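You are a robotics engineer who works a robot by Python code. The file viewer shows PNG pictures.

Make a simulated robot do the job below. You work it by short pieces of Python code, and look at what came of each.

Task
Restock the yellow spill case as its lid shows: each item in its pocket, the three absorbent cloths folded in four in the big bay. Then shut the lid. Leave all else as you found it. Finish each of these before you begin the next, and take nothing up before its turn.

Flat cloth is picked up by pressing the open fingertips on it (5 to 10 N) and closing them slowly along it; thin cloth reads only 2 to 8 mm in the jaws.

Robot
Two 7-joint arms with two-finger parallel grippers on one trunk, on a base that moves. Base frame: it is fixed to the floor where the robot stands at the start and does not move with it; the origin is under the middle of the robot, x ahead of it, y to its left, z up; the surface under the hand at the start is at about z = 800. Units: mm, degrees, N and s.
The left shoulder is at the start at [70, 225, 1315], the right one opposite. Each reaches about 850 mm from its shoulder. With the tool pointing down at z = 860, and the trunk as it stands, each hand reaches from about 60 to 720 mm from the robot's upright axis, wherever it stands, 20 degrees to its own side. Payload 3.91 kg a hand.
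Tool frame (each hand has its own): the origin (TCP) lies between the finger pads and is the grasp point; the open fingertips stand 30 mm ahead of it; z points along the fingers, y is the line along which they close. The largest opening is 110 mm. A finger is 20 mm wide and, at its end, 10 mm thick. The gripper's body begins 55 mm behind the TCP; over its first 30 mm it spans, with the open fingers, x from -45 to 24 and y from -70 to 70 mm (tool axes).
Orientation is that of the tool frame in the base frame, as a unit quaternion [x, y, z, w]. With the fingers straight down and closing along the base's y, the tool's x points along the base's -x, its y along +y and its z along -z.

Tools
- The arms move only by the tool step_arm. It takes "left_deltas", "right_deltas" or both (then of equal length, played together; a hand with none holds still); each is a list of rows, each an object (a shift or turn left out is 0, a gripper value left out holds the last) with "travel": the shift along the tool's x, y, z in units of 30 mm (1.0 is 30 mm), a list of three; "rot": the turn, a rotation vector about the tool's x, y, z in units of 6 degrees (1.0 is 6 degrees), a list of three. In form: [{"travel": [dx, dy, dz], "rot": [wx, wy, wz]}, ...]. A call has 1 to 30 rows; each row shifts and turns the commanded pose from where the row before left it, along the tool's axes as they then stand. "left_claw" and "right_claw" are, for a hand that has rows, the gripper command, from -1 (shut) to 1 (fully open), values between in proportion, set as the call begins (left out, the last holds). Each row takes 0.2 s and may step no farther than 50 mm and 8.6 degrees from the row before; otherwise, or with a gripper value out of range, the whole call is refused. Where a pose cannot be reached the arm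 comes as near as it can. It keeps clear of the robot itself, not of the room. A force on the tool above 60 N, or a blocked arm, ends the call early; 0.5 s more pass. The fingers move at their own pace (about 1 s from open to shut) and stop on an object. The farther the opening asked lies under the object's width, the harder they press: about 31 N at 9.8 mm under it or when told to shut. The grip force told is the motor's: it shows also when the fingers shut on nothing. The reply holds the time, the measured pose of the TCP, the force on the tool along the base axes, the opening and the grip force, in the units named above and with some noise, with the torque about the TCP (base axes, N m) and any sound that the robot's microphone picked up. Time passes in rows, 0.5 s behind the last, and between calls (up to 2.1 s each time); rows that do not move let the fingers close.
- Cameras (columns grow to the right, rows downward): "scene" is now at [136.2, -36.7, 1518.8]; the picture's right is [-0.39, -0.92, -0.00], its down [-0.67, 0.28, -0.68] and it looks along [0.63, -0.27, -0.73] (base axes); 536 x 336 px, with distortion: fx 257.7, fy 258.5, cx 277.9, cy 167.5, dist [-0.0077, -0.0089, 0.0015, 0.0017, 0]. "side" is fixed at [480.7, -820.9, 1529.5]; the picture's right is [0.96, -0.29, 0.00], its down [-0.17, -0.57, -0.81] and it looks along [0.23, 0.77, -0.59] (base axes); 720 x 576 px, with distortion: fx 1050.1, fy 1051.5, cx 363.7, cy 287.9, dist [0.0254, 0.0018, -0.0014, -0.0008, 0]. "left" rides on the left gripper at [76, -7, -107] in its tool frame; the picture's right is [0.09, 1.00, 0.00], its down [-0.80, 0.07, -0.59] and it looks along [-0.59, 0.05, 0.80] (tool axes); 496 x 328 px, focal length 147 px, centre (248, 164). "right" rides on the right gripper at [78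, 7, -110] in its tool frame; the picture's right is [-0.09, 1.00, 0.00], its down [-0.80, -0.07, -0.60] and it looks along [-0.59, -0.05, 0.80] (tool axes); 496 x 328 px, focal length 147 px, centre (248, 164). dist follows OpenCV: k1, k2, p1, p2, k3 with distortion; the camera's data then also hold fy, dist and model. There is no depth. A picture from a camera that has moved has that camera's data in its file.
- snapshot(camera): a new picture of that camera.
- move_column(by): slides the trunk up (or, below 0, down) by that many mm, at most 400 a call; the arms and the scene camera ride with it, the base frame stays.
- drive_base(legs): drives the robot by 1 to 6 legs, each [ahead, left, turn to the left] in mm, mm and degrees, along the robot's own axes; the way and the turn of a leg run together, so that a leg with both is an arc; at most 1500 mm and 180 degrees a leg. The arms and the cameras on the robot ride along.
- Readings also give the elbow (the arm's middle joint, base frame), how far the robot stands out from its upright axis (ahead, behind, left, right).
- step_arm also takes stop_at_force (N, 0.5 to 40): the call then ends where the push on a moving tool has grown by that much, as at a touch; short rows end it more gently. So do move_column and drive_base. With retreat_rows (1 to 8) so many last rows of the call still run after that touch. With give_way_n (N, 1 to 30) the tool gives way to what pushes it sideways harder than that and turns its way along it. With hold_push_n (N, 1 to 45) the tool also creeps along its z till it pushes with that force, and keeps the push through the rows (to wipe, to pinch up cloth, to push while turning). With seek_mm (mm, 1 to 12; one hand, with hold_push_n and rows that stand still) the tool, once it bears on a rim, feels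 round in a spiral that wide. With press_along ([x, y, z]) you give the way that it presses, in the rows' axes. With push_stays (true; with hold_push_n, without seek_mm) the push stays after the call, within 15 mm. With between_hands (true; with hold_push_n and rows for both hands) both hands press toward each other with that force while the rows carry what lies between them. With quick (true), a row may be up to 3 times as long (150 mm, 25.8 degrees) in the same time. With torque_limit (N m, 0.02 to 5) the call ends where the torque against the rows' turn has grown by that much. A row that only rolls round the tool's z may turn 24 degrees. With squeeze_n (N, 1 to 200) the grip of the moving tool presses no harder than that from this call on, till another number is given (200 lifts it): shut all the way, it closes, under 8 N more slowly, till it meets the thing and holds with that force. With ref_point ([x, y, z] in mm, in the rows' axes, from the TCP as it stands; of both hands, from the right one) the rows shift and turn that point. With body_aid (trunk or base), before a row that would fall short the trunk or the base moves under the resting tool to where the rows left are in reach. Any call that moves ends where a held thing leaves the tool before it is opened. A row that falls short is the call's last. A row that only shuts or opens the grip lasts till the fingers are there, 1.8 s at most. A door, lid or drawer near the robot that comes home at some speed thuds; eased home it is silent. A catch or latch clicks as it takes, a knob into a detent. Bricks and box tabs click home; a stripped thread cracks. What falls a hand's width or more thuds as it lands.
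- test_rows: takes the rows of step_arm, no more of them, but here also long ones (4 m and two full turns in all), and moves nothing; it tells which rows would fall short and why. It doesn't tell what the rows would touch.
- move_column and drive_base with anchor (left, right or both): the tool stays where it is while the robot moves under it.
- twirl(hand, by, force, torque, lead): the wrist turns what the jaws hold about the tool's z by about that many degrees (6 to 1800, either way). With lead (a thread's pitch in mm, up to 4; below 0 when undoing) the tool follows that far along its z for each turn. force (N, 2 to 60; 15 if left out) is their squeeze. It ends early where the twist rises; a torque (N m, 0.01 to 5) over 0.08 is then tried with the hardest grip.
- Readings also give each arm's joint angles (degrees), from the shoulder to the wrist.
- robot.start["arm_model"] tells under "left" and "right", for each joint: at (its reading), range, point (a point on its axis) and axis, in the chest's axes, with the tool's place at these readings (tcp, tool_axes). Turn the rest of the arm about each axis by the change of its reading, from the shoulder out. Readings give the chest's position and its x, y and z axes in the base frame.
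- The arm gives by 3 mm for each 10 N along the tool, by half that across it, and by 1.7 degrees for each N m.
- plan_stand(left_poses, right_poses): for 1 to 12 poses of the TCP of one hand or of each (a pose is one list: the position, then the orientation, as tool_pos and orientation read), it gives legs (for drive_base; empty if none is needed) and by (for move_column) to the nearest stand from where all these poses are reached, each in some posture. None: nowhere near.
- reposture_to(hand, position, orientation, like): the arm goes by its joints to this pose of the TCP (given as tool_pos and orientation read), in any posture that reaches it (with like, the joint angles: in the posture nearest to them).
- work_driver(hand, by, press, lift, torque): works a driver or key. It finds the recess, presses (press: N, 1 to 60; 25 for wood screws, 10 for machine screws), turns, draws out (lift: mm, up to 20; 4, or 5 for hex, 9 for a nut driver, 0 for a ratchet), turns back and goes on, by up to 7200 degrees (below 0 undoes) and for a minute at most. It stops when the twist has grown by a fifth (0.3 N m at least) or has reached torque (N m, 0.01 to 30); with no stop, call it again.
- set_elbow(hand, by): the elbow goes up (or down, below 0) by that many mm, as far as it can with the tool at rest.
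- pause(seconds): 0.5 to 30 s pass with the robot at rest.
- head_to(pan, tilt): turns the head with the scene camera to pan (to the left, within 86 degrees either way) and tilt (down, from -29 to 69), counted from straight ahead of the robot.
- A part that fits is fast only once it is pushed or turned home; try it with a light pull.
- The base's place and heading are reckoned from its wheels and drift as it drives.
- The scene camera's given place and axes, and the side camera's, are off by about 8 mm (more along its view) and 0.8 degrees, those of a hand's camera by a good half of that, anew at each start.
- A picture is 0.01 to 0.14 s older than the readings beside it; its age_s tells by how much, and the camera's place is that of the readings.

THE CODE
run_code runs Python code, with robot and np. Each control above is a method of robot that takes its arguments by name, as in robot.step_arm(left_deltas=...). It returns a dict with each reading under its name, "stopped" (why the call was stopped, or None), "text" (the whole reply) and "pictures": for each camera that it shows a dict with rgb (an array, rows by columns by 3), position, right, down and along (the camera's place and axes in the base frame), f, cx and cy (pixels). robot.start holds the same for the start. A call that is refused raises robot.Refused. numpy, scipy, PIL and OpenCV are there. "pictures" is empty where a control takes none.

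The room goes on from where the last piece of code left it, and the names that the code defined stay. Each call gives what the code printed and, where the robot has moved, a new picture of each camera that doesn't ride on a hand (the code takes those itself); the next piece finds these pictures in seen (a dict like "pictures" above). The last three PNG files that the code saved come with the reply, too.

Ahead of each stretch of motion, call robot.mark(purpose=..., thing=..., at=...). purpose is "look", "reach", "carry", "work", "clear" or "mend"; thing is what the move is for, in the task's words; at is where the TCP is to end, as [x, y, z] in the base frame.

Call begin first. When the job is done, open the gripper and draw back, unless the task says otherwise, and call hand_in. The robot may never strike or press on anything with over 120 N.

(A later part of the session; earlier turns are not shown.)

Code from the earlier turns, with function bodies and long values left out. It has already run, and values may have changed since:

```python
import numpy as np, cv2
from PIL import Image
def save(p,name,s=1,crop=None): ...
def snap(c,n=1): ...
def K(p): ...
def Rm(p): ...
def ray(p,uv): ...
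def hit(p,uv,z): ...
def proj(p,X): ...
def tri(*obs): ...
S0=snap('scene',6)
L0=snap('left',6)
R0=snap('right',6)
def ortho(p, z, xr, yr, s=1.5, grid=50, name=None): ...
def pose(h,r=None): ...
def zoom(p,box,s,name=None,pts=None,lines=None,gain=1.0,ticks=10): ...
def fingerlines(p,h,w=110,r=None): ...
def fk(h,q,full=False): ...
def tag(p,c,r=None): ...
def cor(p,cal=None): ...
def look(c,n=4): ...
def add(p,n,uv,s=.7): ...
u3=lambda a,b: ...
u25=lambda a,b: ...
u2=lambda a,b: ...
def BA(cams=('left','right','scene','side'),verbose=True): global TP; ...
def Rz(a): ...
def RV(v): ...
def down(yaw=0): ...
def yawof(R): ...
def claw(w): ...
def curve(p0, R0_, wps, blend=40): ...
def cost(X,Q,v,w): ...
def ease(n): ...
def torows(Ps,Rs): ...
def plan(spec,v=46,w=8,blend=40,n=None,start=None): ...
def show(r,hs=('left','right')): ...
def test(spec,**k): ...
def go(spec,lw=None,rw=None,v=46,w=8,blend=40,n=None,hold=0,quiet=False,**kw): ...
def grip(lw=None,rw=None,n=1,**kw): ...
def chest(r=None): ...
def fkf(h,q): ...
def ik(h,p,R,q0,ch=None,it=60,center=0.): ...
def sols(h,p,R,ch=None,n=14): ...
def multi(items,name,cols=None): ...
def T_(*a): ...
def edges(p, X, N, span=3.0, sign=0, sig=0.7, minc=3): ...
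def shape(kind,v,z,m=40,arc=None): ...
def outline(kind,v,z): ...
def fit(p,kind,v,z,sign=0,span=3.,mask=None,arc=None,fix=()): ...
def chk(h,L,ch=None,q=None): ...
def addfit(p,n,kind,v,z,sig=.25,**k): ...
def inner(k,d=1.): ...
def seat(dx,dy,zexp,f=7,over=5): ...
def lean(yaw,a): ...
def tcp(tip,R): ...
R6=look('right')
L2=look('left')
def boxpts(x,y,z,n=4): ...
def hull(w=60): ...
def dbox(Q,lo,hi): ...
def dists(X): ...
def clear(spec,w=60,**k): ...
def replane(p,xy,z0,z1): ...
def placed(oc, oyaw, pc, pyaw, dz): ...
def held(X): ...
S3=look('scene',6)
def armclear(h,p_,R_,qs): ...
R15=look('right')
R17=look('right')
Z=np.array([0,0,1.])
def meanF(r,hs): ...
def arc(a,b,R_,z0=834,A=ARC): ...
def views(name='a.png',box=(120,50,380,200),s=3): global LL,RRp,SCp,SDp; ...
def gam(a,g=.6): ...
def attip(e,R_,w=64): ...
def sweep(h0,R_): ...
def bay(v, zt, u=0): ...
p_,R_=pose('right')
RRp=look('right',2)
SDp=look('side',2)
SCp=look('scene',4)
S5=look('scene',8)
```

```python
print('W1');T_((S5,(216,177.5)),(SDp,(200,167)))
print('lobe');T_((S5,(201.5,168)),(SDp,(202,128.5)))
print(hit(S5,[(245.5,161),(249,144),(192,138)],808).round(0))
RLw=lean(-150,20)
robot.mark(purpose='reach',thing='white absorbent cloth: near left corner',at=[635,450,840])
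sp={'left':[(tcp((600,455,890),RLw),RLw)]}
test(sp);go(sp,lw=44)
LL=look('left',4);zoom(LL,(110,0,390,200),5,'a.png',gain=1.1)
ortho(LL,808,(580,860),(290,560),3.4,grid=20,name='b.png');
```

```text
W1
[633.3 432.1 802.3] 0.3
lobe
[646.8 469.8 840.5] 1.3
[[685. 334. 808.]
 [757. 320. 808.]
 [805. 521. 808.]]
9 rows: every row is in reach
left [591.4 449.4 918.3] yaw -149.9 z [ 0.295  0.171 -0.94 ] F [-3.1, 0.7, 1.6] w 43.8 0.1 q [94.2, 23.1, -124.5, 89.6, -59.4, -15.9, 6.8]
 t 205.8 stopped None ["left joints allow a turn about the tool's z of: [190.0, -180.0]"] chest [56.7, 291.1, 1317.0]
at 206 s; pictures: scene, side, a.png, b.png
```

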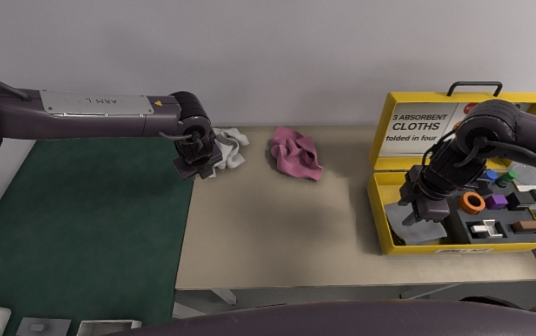

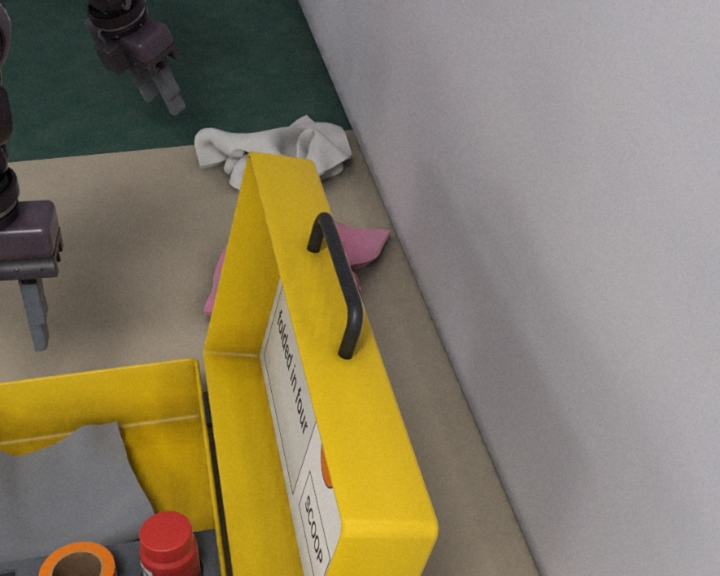

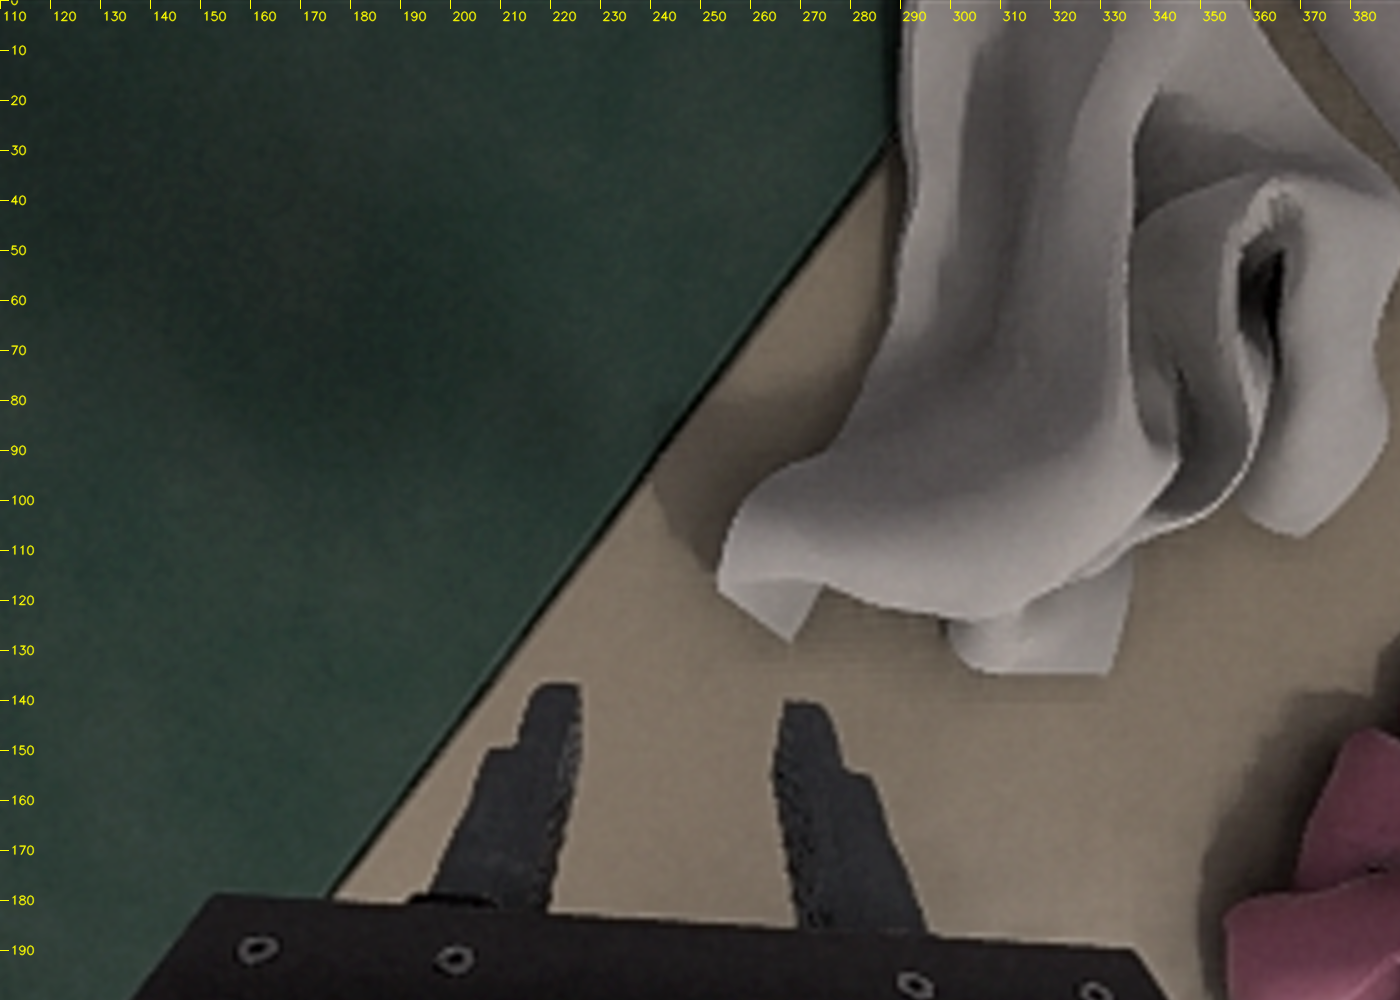

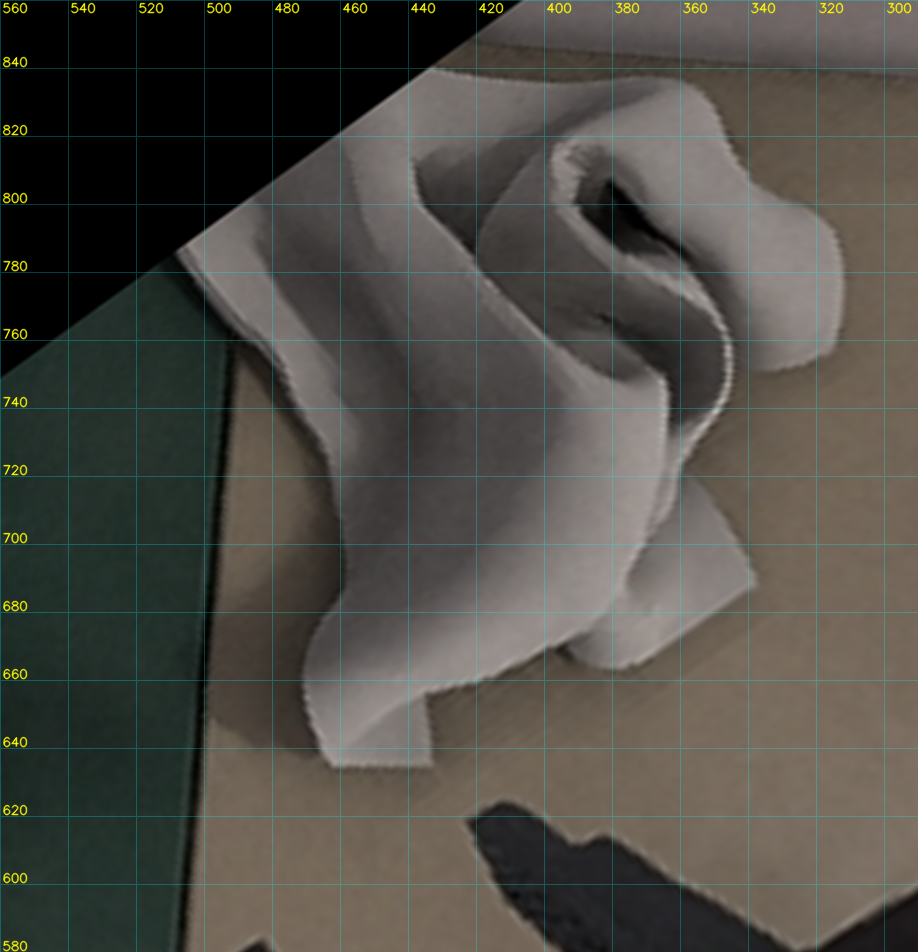

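```python
RL=down(-180);c=np.array([644.,451,0])
sp={'left':[(c+[-8,0,885],RL),(c+Z*866,RL),(c+Z*838,RL)]}
test(sp);go(sp,lw=25,v=14,blend=10)
a=zoom(look('left',2),(170,70,330,200),5,gain=1.1,ticks=0)
r=grip(lw=25,n=5,hold_push_n=7,push_stays=True)
LL=look('left',2);SDp=look('side',2)
Image.fromarray(np.hstack([a,zoom(LL,(170,70,330,200),5,gain=1.1,ticks=0)])).save('a.png');zoom(SDp,(150,70,370,230),5,'b.png',ticks=0);
```

```text
7 rows: every row is in reach
left [645.  451.2 838.9] yaw -180.0 z [ 0.  0. -1.] F [-4.5, -1.9, 3.3] w 25.2 0.1 q [79.7, 9.7, -125.9, 45.7, -54.4, 17.0, -45.2]
 t 208.3 stopped None ["left joints allow a turn about the tool's z of: [140.0, -360.0]"] chest [56.8, 290.6, 1319.5]
left [644.9 451.4 836.8] yaw -179.9 z [ 0.002  0.    -1.   ] F [-4.3, -1.9, 5.9] w 25.5 0.0 q [79.4, 9.6, -125.9, 45.3, -54.2, 17.0, -45.3]
 t 209.6 stopped None ["left joints allow a turn about the tool's z of: [140.0, -360.0]"] chest [56.6, 290.4, 1319.5]
at 210 s; pictures: scene, side, a.png, b.png
```

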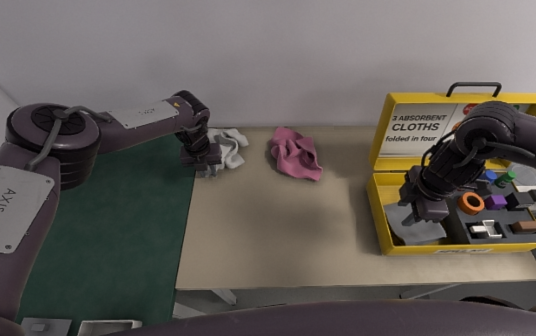

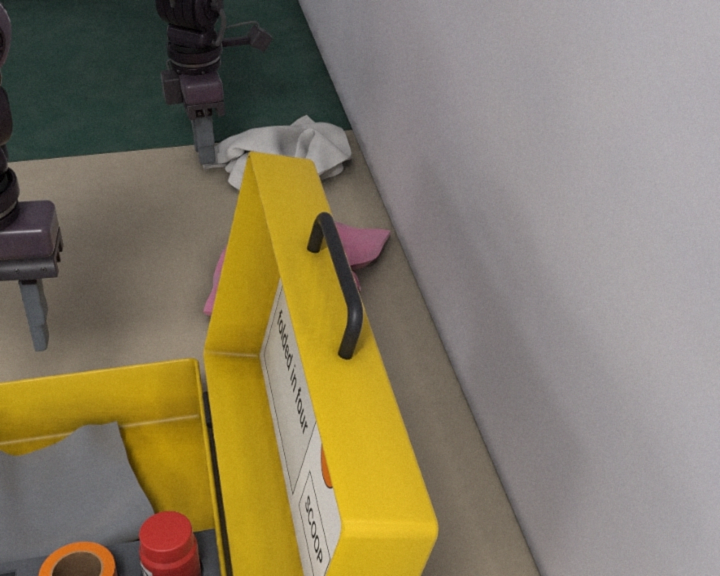

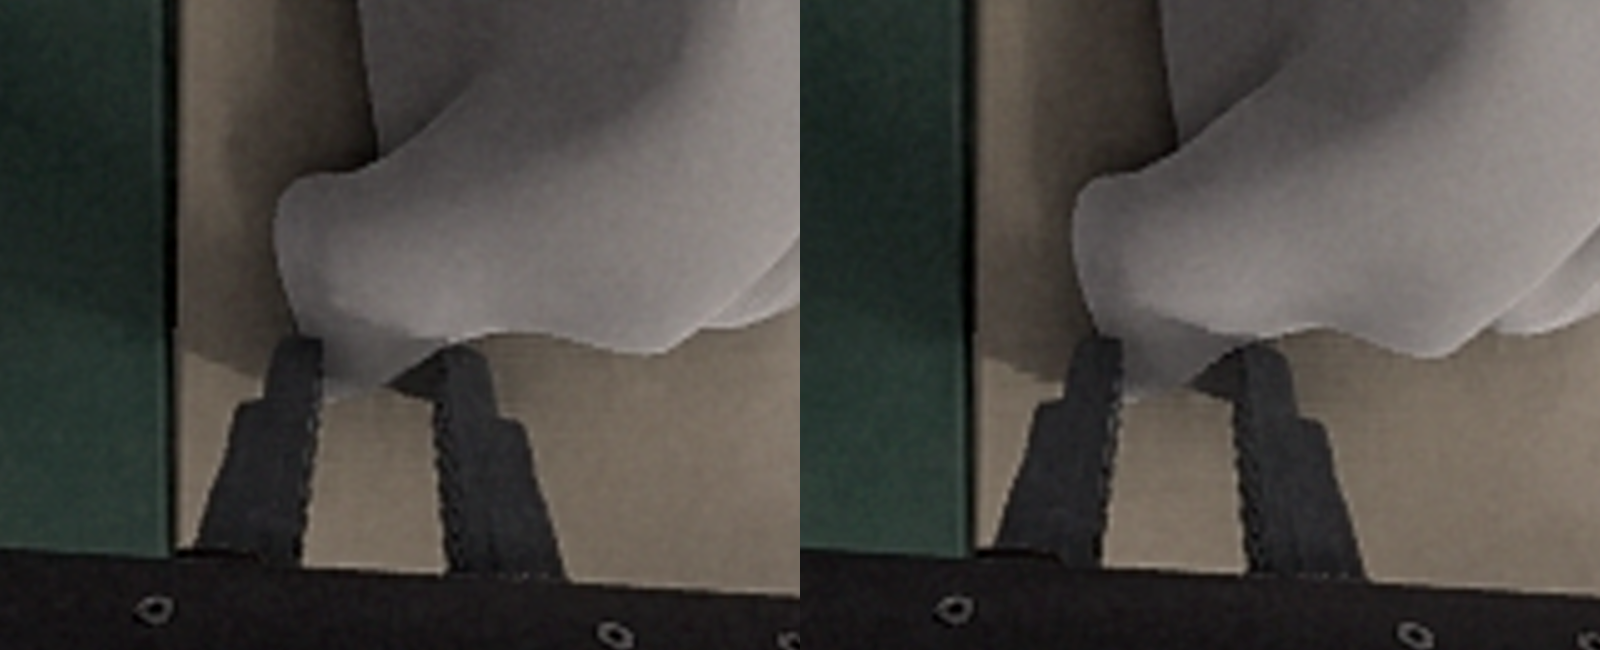

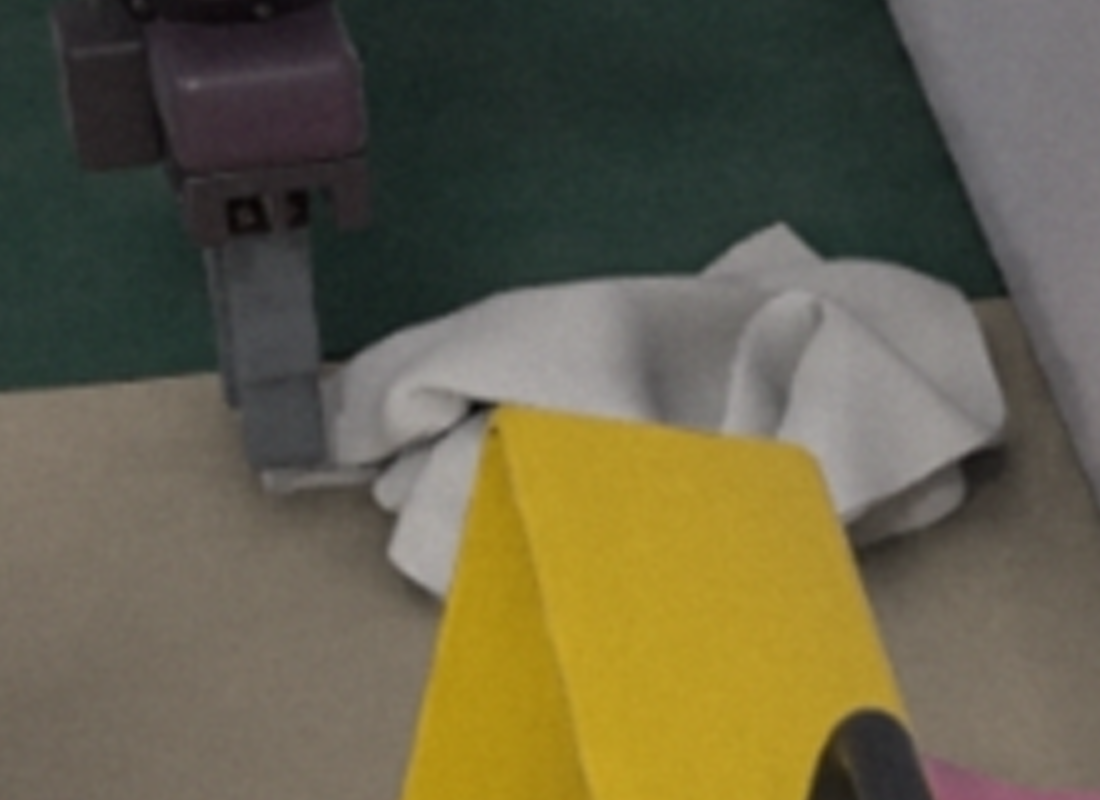

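```python
robot.mark(purpose='work',thing='white absorbent cloth: pinch the corner and draw it out',at=[470,460,850])
r=grip(lw=25,n=4,hold_push_n=10,push_stays=True)
r=grip(lw=0,n=5,hold_push_n=9,squeeze_n=28)
a=zoom(look('left',2),(170,70,330,200),5,gain=1.1,ticks=0)
p_,R_=pose('left')
if r['left_grip_width']>1.5:
    go({'left':[(p_+[-4,0,18],R_),(p_+[-40,3,28],down(-190))]},v=16,blend=10)
LL=look('left',2);SDp=look('side',2)
Image.fromarray(np.hstack([a,zoom(LL,(170,70,330,200),5,gain=1.1,ticks=0)])).save('a.png');zoom(SDp,(120,70,370,230),5,'b.png',ticks=0);
```

```text
left [645.1 451.3 835.6] yaw -179.9 z [ 0.002 -0.002 -1.   ] F [-4.7, -1.0, 11.7] w 25.2 0.1 q [79.1, 9.3, -126.0, 44.7, -54.0, 17.2, -45.4]
 t 210.7 stopped None ["left joints allow a turn about the tool's z of: [140.0, -360.0]"] chest [55.8, 290.3, 1319.6]
left [645.3 451.7 835.6] yaw -179.8 z [ 0.004  0.    -1.   ] F [-4.8, -0.1, 8.7] w 8.7 7.7 q [79.1, 9.3, -126.0, 44.6, -54.1, 17.0, -45.4]
 t 216.7 stopped None ["left joints allow a turn about the tool's z of: [140.0, -360.0]"] chest [55.7, 290.5, 1319.5]
left [604.  454.1 860. ] yaw 170.0 z [-0.003  0.006 -1.   ] F [-1.6, -1.7, 0.2] w 3.8 30.9 q [85.6, 18.5, -125.2, 66.0, -54.7, 9.9, -48.2]
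 t 218.6 stopped None ["left joints allow a turn about the tool's z of: [130.0, -250.0]"] chest [57.1, 290.9, 1319.5]
at 219 s; pictures: scene, side, a.png, b.png
```

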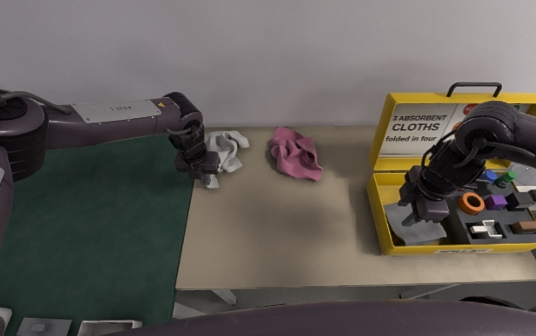

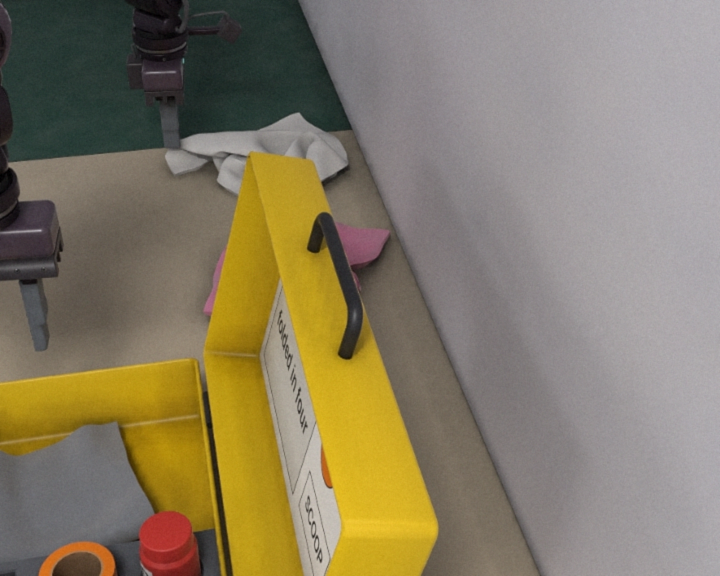

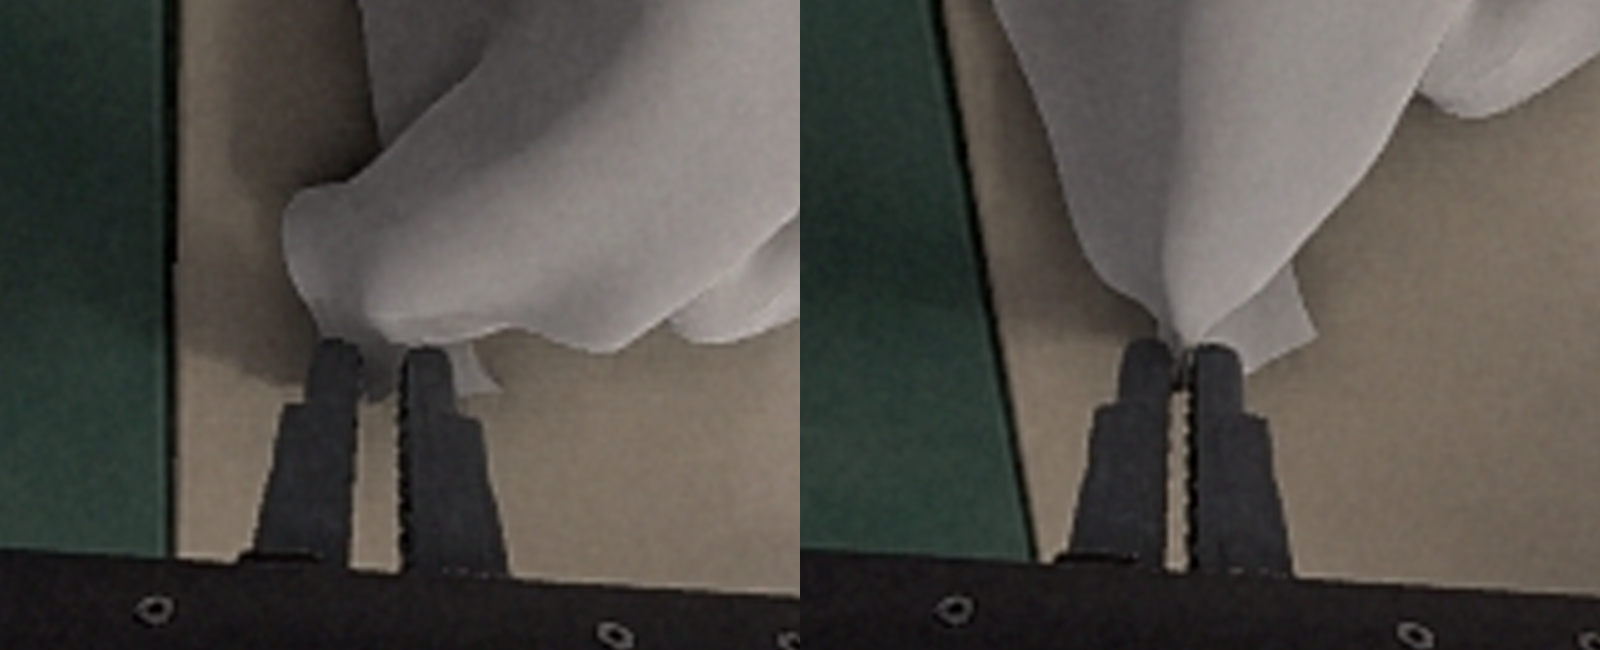

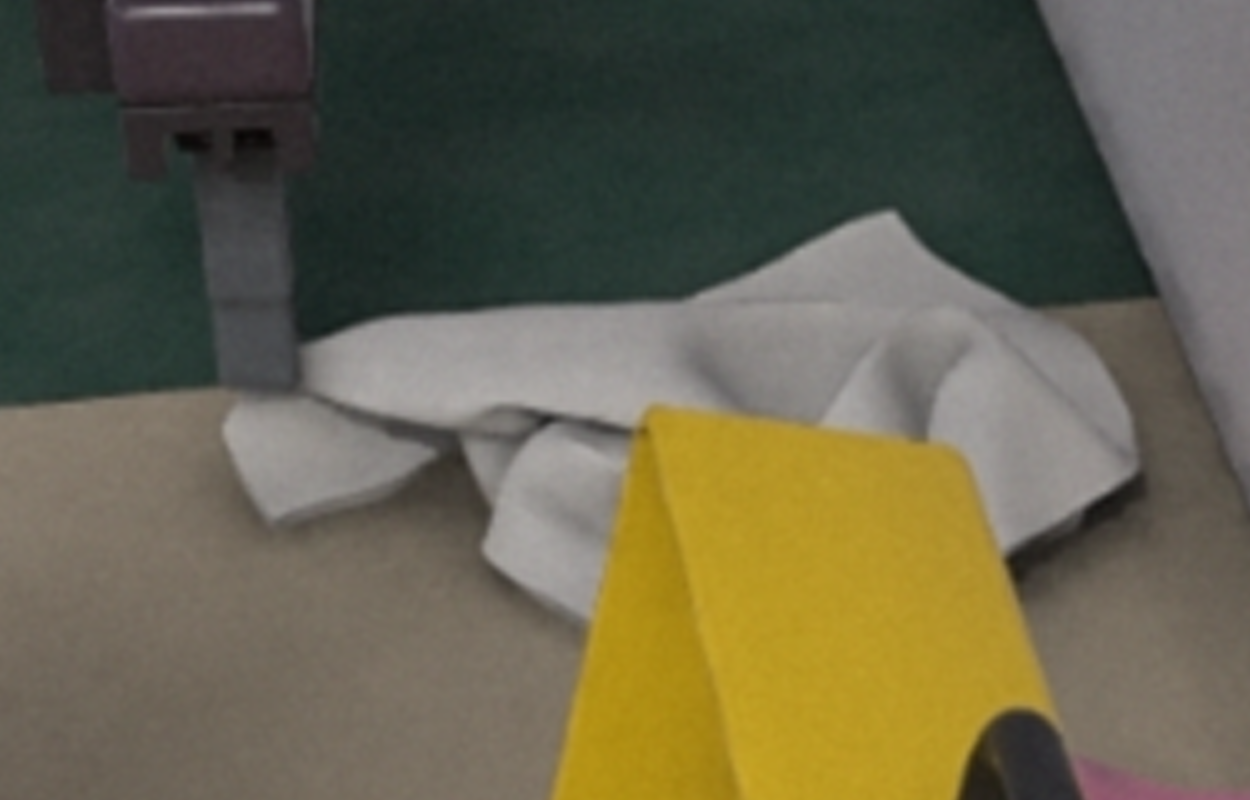

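```python
sp={'left':[((520,455,865),down(-210)),((440,455,865),down(-235))],'right':[((440,120,970),down(40)),((520,230,960),down(20))]}
test(sp);go(sp,v=24)
views(box=(100,0,420,200),s=2.4);zoom(SDp,(20,70,330,260),4,'b.png',ticks=0)
ortho(RRp,808,(420,760),(200,540),3,grid=20,name='c.png');
```

```text
10 rows: every row is in reach
left [440.1 456.2 865.1] yaw 125.1 z [-0.    -0.004 -1.   ] F [-0.8, -1.5, -0.6] w 3.5 30.4 q [86.7, 36.6, -124.6, 106.3, -54.8, -12.3, -78.5]
right [520.7 231.5 960.3] yaw 19.9 z [-0.006 -0.001 -1.   ] F [0.2, 1.1, 1.1] w 40.0 0.2 q [88.0, 21.1, -104.8, 91.0, -74.5, -2.1, 140.0]
 t 222.7 stopped None ["left joints allow a turn about the tool's z of: [100.0, -260.0]", "right joints allow a turn about the tool's z of: [30.0, -330.0]"] chest [57.7, 293.1, 1319.6]
at 223 s; pictures: scene, side, a.png, b.png, c.png
```

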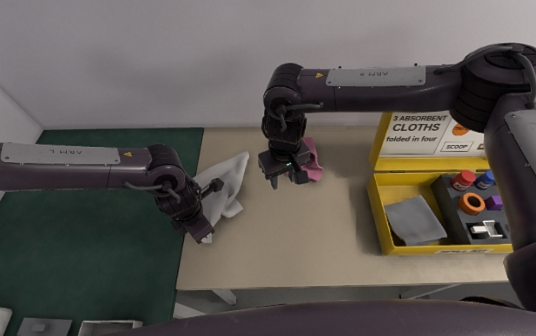

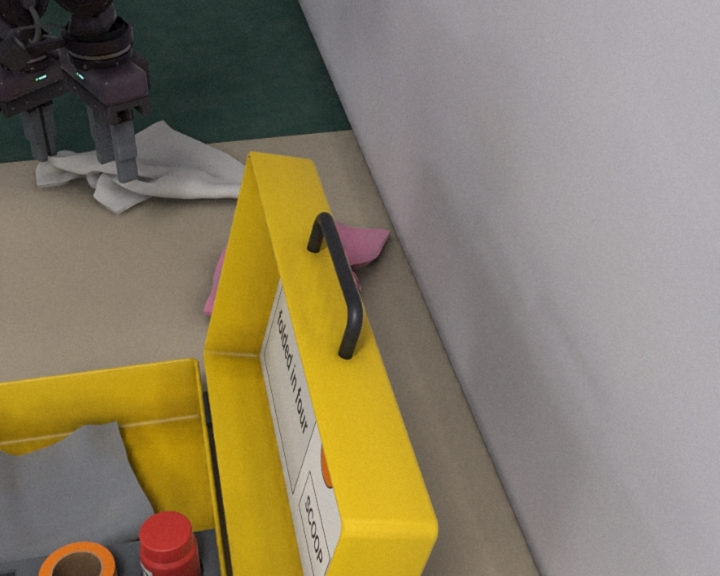

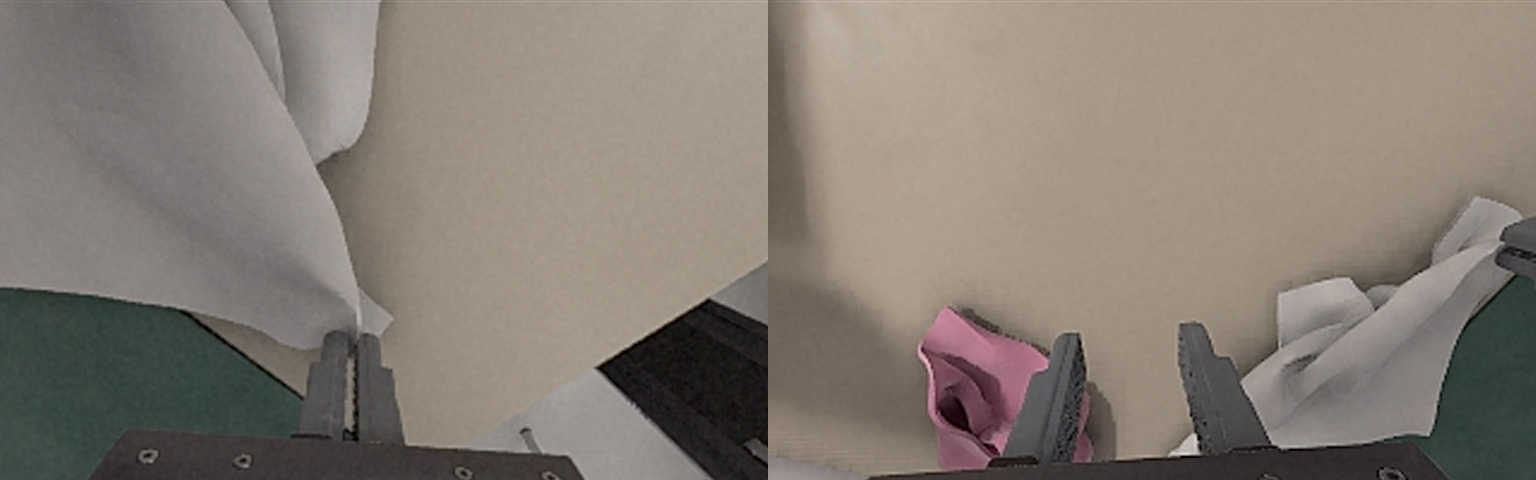

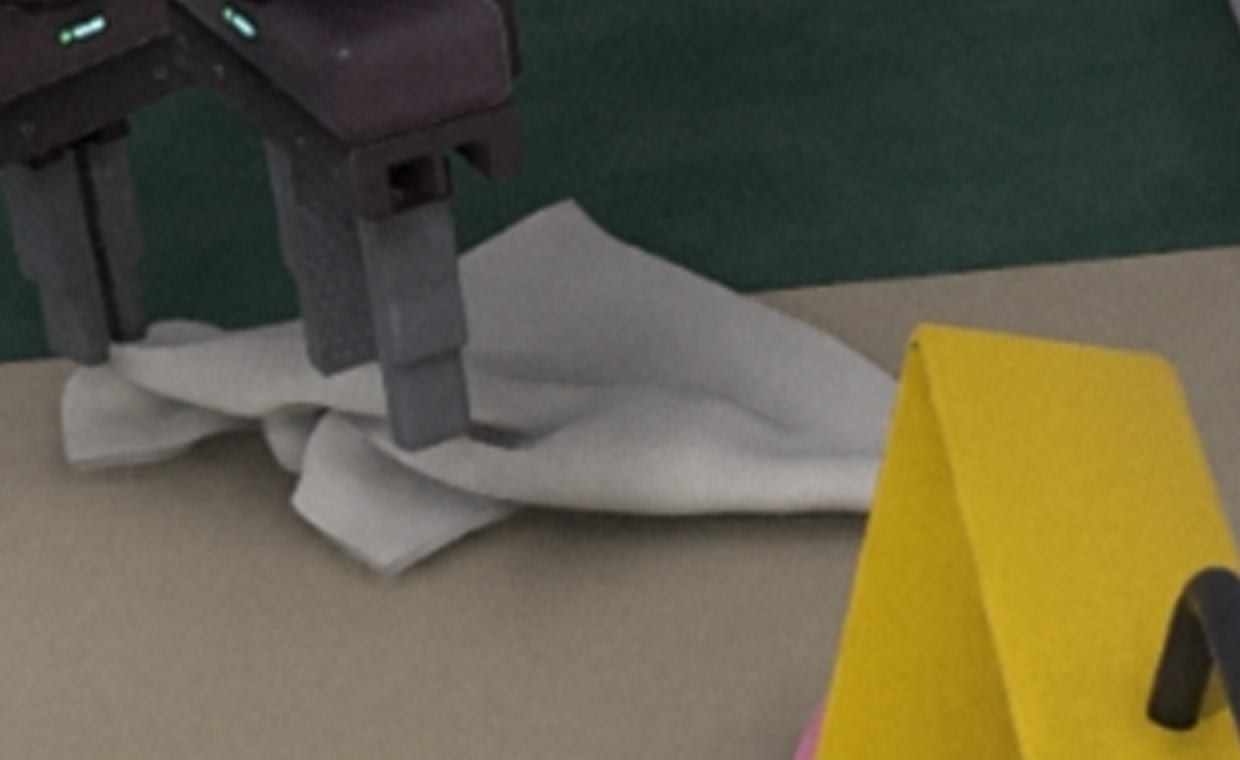

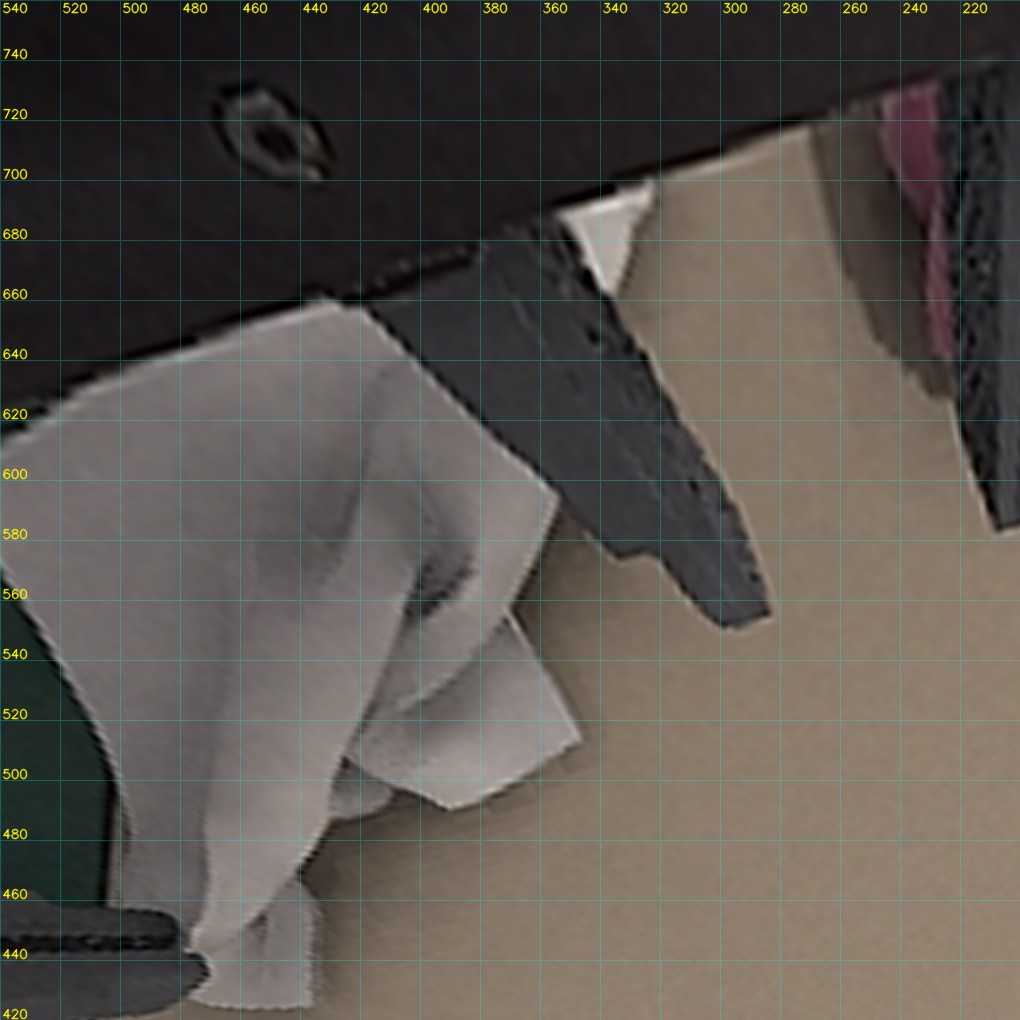

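```python
def tipof(h):
    p_,R_=pose(h);return p_+30*R_[:,2]
def handgap(spec,**k):
    rows,tr=plan(spec,**k);n=len(list(tr.values())[0][0]);H=np.concatenate(list(hull(30).values()));out=[]
    from scipy.spatial.distance import cdist
    for i in range(n):
        X={h:(H@tr[h][1][i].T+tr[h][0][i]) if h in tr else H@pose(h)[1].T+pose(h)[0] for h in('left','right')}
        out.append(cdist(X['left'],X['right']).min())
    print('gap between hands',np.round(out))
W2=np.array([513.,346,0]);e1,e2=Rz(29)[:,0],Rz(29)[:,1];c=W2+21*e1+13*e2
tl=tipof('left');RL=lean(125,42);RR=down(119)
robot.mark(purpose='reach',thing='white absorbent cloth: near right corner',at=(c+Z*834).round().tolist())
sp={'left':[(tcp(tl,RL),RL),(tcp(tl+[0,0,.5],RL),RL)],'right':[(c+[5,-45,920],down(95)),(c+Z*872,RR)]}
handgap(sp);test(sp);go(sp,rw=24)
RRp=look('right',2)
Image.fromarray(np.hstack([zoom(RRp,(150,50,350,200),4,gain=1.1,ticks=0),ortho(RRp,805,(450,600),(290,440),4,grid=10)])).save('a.png')
```

```text
gap between hands [54. 55. 54. 50. 47. 42. 42. 43. 47. 52. 61. 64. 69. 76. 74.]
14 rows: every row is in reach
left [429.  473.  857.4] yaw 125.1 z [ 0.385 -0.545 -0.744] F [-1.4, 0.5, 0.8] w 3.5 30.1 q [65.5, 69.4, -123.0, 113.7, 0.5, -7.6, -124.0]
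right [525.5 366.7 871.8] yaw 119.0 z [ 0.004 -0.    -1.   ] F [2.5, 0.7, 0.7] w 24.9 0.0 q [85.5, -11.2, -124.9, 62.7, -57.1, 10.2, 49.5]
 t 226.8 stopped None ["left joints allow a turn about the tool's z of: [50.0, -300.0]", "right joints allow a turn about the tool's z of: [150.0, -240.0]"] chest [56.9, 294.9, 1319.5]
at 227 s; pictures: scene, side, a.png
```

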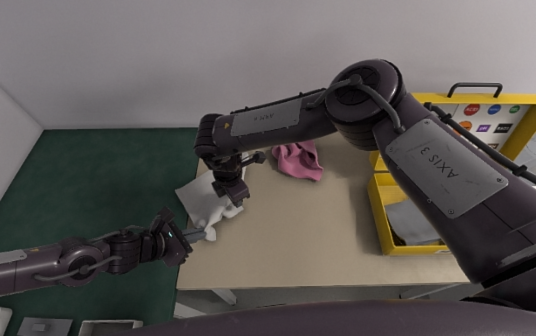

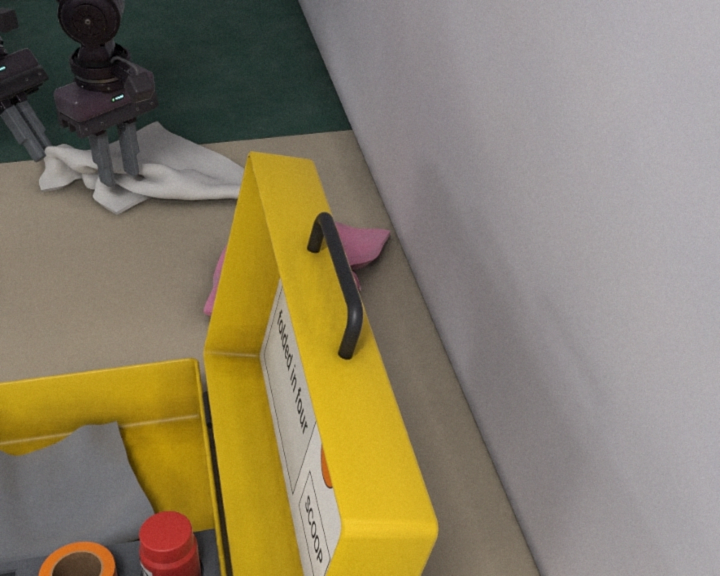

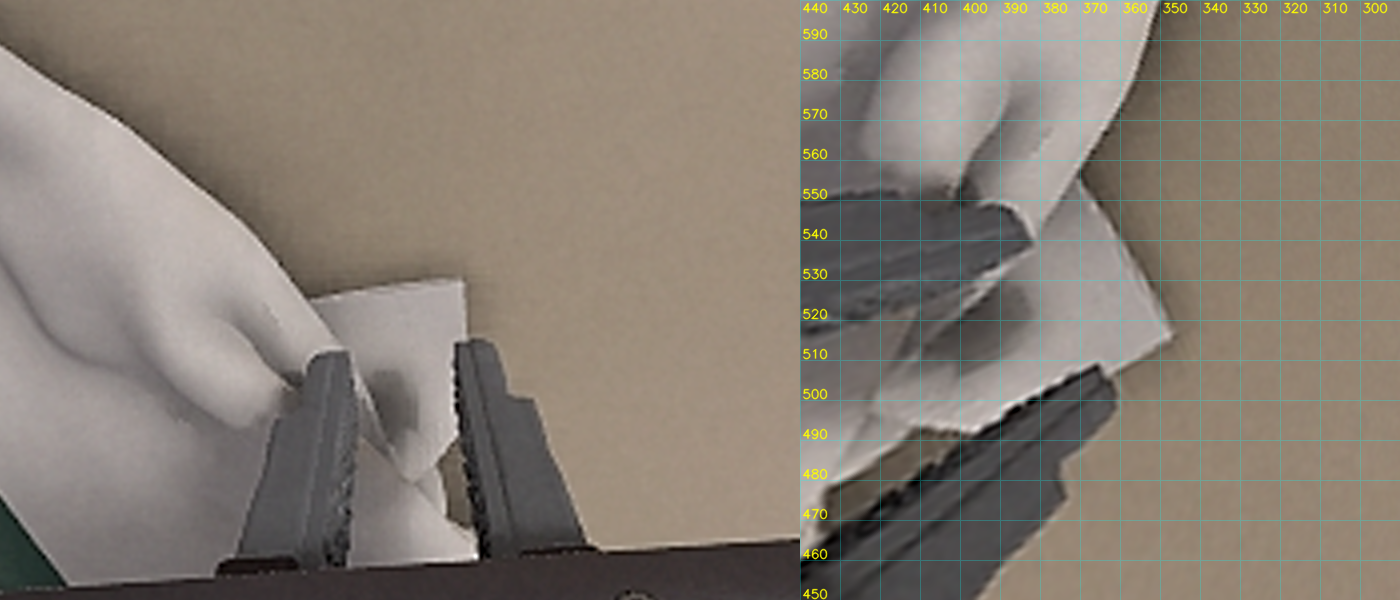

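```python
W2=np.array([516.,347,0]);e1,e2=Rz(30)[:,0],Rz(30)[:,1];c=W2+20.5*e1+10*e2;RR=down(120)
go({'right':[(c-22*e2+Z*858,RR),(c-18*e2+Z*840,RR),(c+Z*839,RR),(c+Z*835.5,RR)]},v=12,blend=8)
robot.mark(purpose='work',thing='white absorbent cloth: pinch the second corner',at=(c+Z*834).round().tolist())
r=grip(rw=24.5,n=4,hold_push_n=8,push_stays=True)
a=zoom(look('right',2),(170,70,330,200),5,gain=1.1,ticks=0)
r=grip(rw=0,n=5,hold_push_n=8,squeeze_n=28)
RRp=look('right',2)
Image.fromarray(np.hstack([a,zoom(RRp,(170,70,330,200),5,gain=1.1,ticks=0)])).save('a.png')
```

```text
right [529.2 365.8 836.7] yaw 119.9 z [-0.001 -0.002 -1.   ] F [1.3, 0.6, 2.6] w 24.9 0.0 q [77.7, -12.2, -122.2, 53.5, -58.9, 6.7, 41.2]
 t 228.6 stopped None ["right joints allow a turn about the tool's z of: [190.0, -230.0]"] chest [56.7, 295.0, 1318.8]
right [529.3 366.4 834.7] yaw 119.8 z [ 0.002 -0.001 -1.   ] F [1.2, 0.9, 9.1] w 24.9 0.0 q [77.3, -12.4, -122.3, 52.8, -58.7, 6.6, 41.0]
 t 232.5 stopped None ["right joints allow a turn about the tool's z of: [190.0, -230.0]"] chest [55.8, 294.7, 1318.8]
right [529.3 366.4 833.2] yaw 119.7 z [-0.001  0.005 -1.   ] F [2.3, 2.3, 7.9] w 2.0 3.0 q [77.0, -12.2, -122.2, 52.8, -58.4, 6.7, 40.8]
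 t 238.5 stopped None ["right joints allow a turn about the tool's z of: [190.0, -230.0]"] chest [56.0, 295.0, 1318.8]
at 239 s; pictures: scene, side, a.png
```

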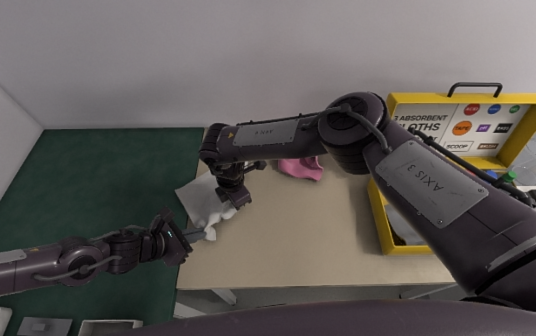

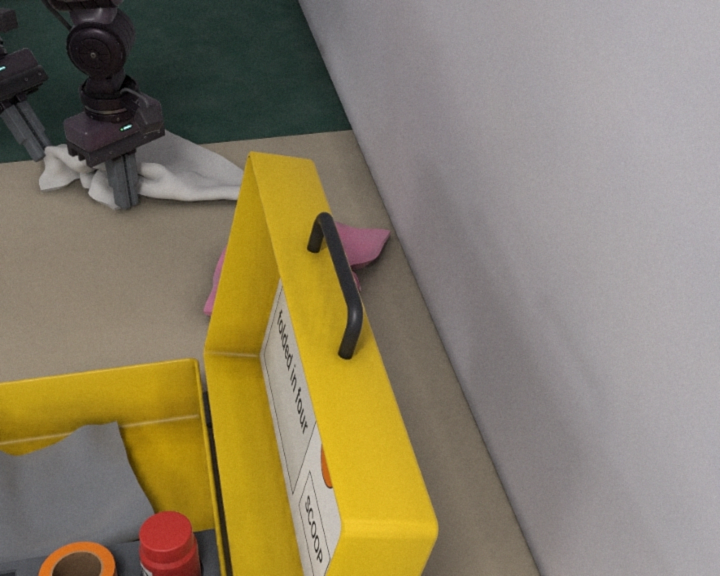

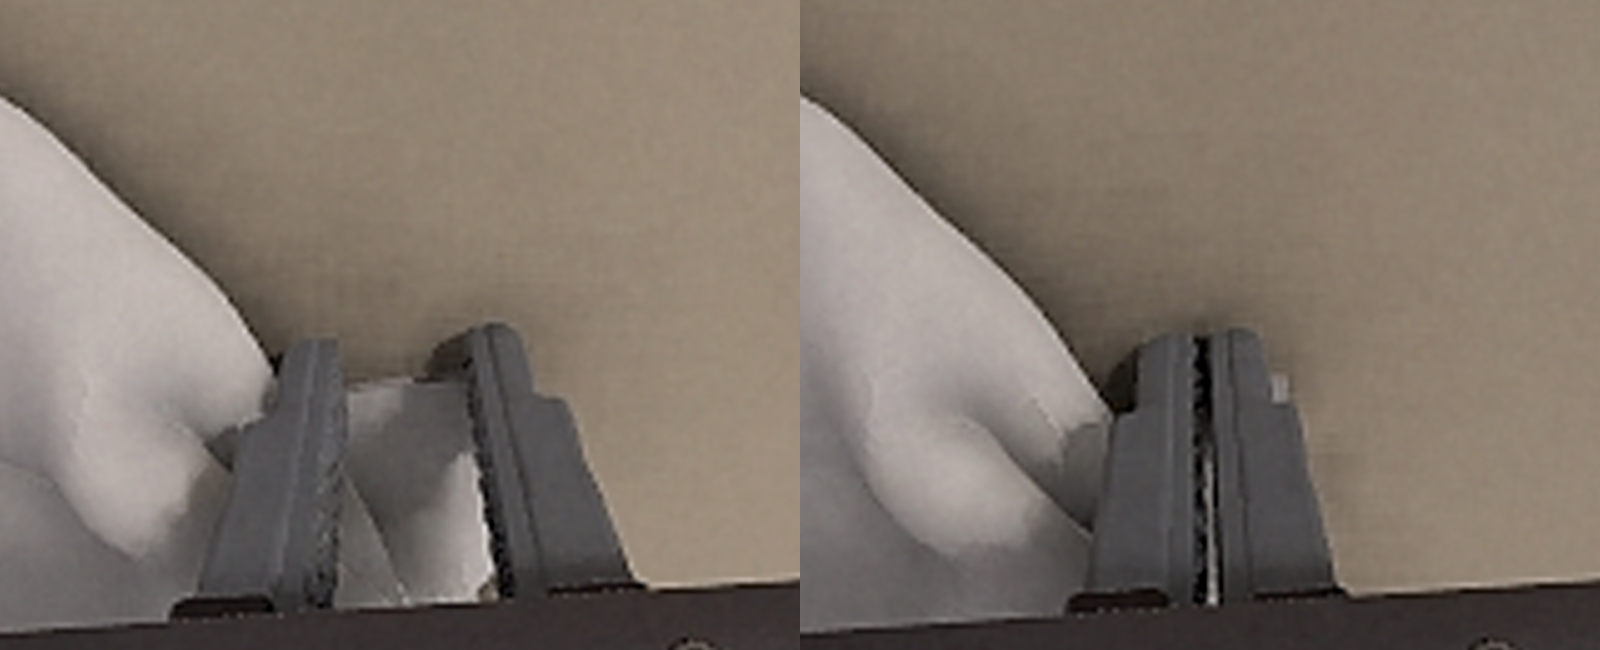

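```python
p_,R_=pose('right')
r=go({'right':[(p_+[0,0,14],R_),(p_-18*e2+[0,0,26],R_)]},v=10,blend=8)
RRp=look('right',2);SDp=look('side',2)
Image.fromarray(np.hstack([zoom(RRp,(150,50,350,200),4,gain=1.1,ticks=0),ortho(RRp,805,(450,600),(290,440),4,grid=10)])).save('a.png');zoom(SDp,(20,100,260,250),5,'b.png',ticks=0);
```

```text
right [534.8 355.7 852.3] yaw 119.7 z [-0.004  0.005 -1.   ] F [1.7, 2.4, -0.6] w 0.9 0.0 q [79.9, -9.2, -120.4, 57.3, -60.0, 6.4, 41.2]
 t 239.6 stopped stopped in row 4 (right hand): the held thing left the tool; the commanded pose is now the measured one ["right joints allow a turn about the tool's z of: [190.0, -230.0]", 'stopped in row 4 (right hand): the held thing left the tool; the commanded pose is now the measured one'] chest [57.0, 294.8, 1318.7]
at 240 s; pictures: scene, side, a.png, b.png
```

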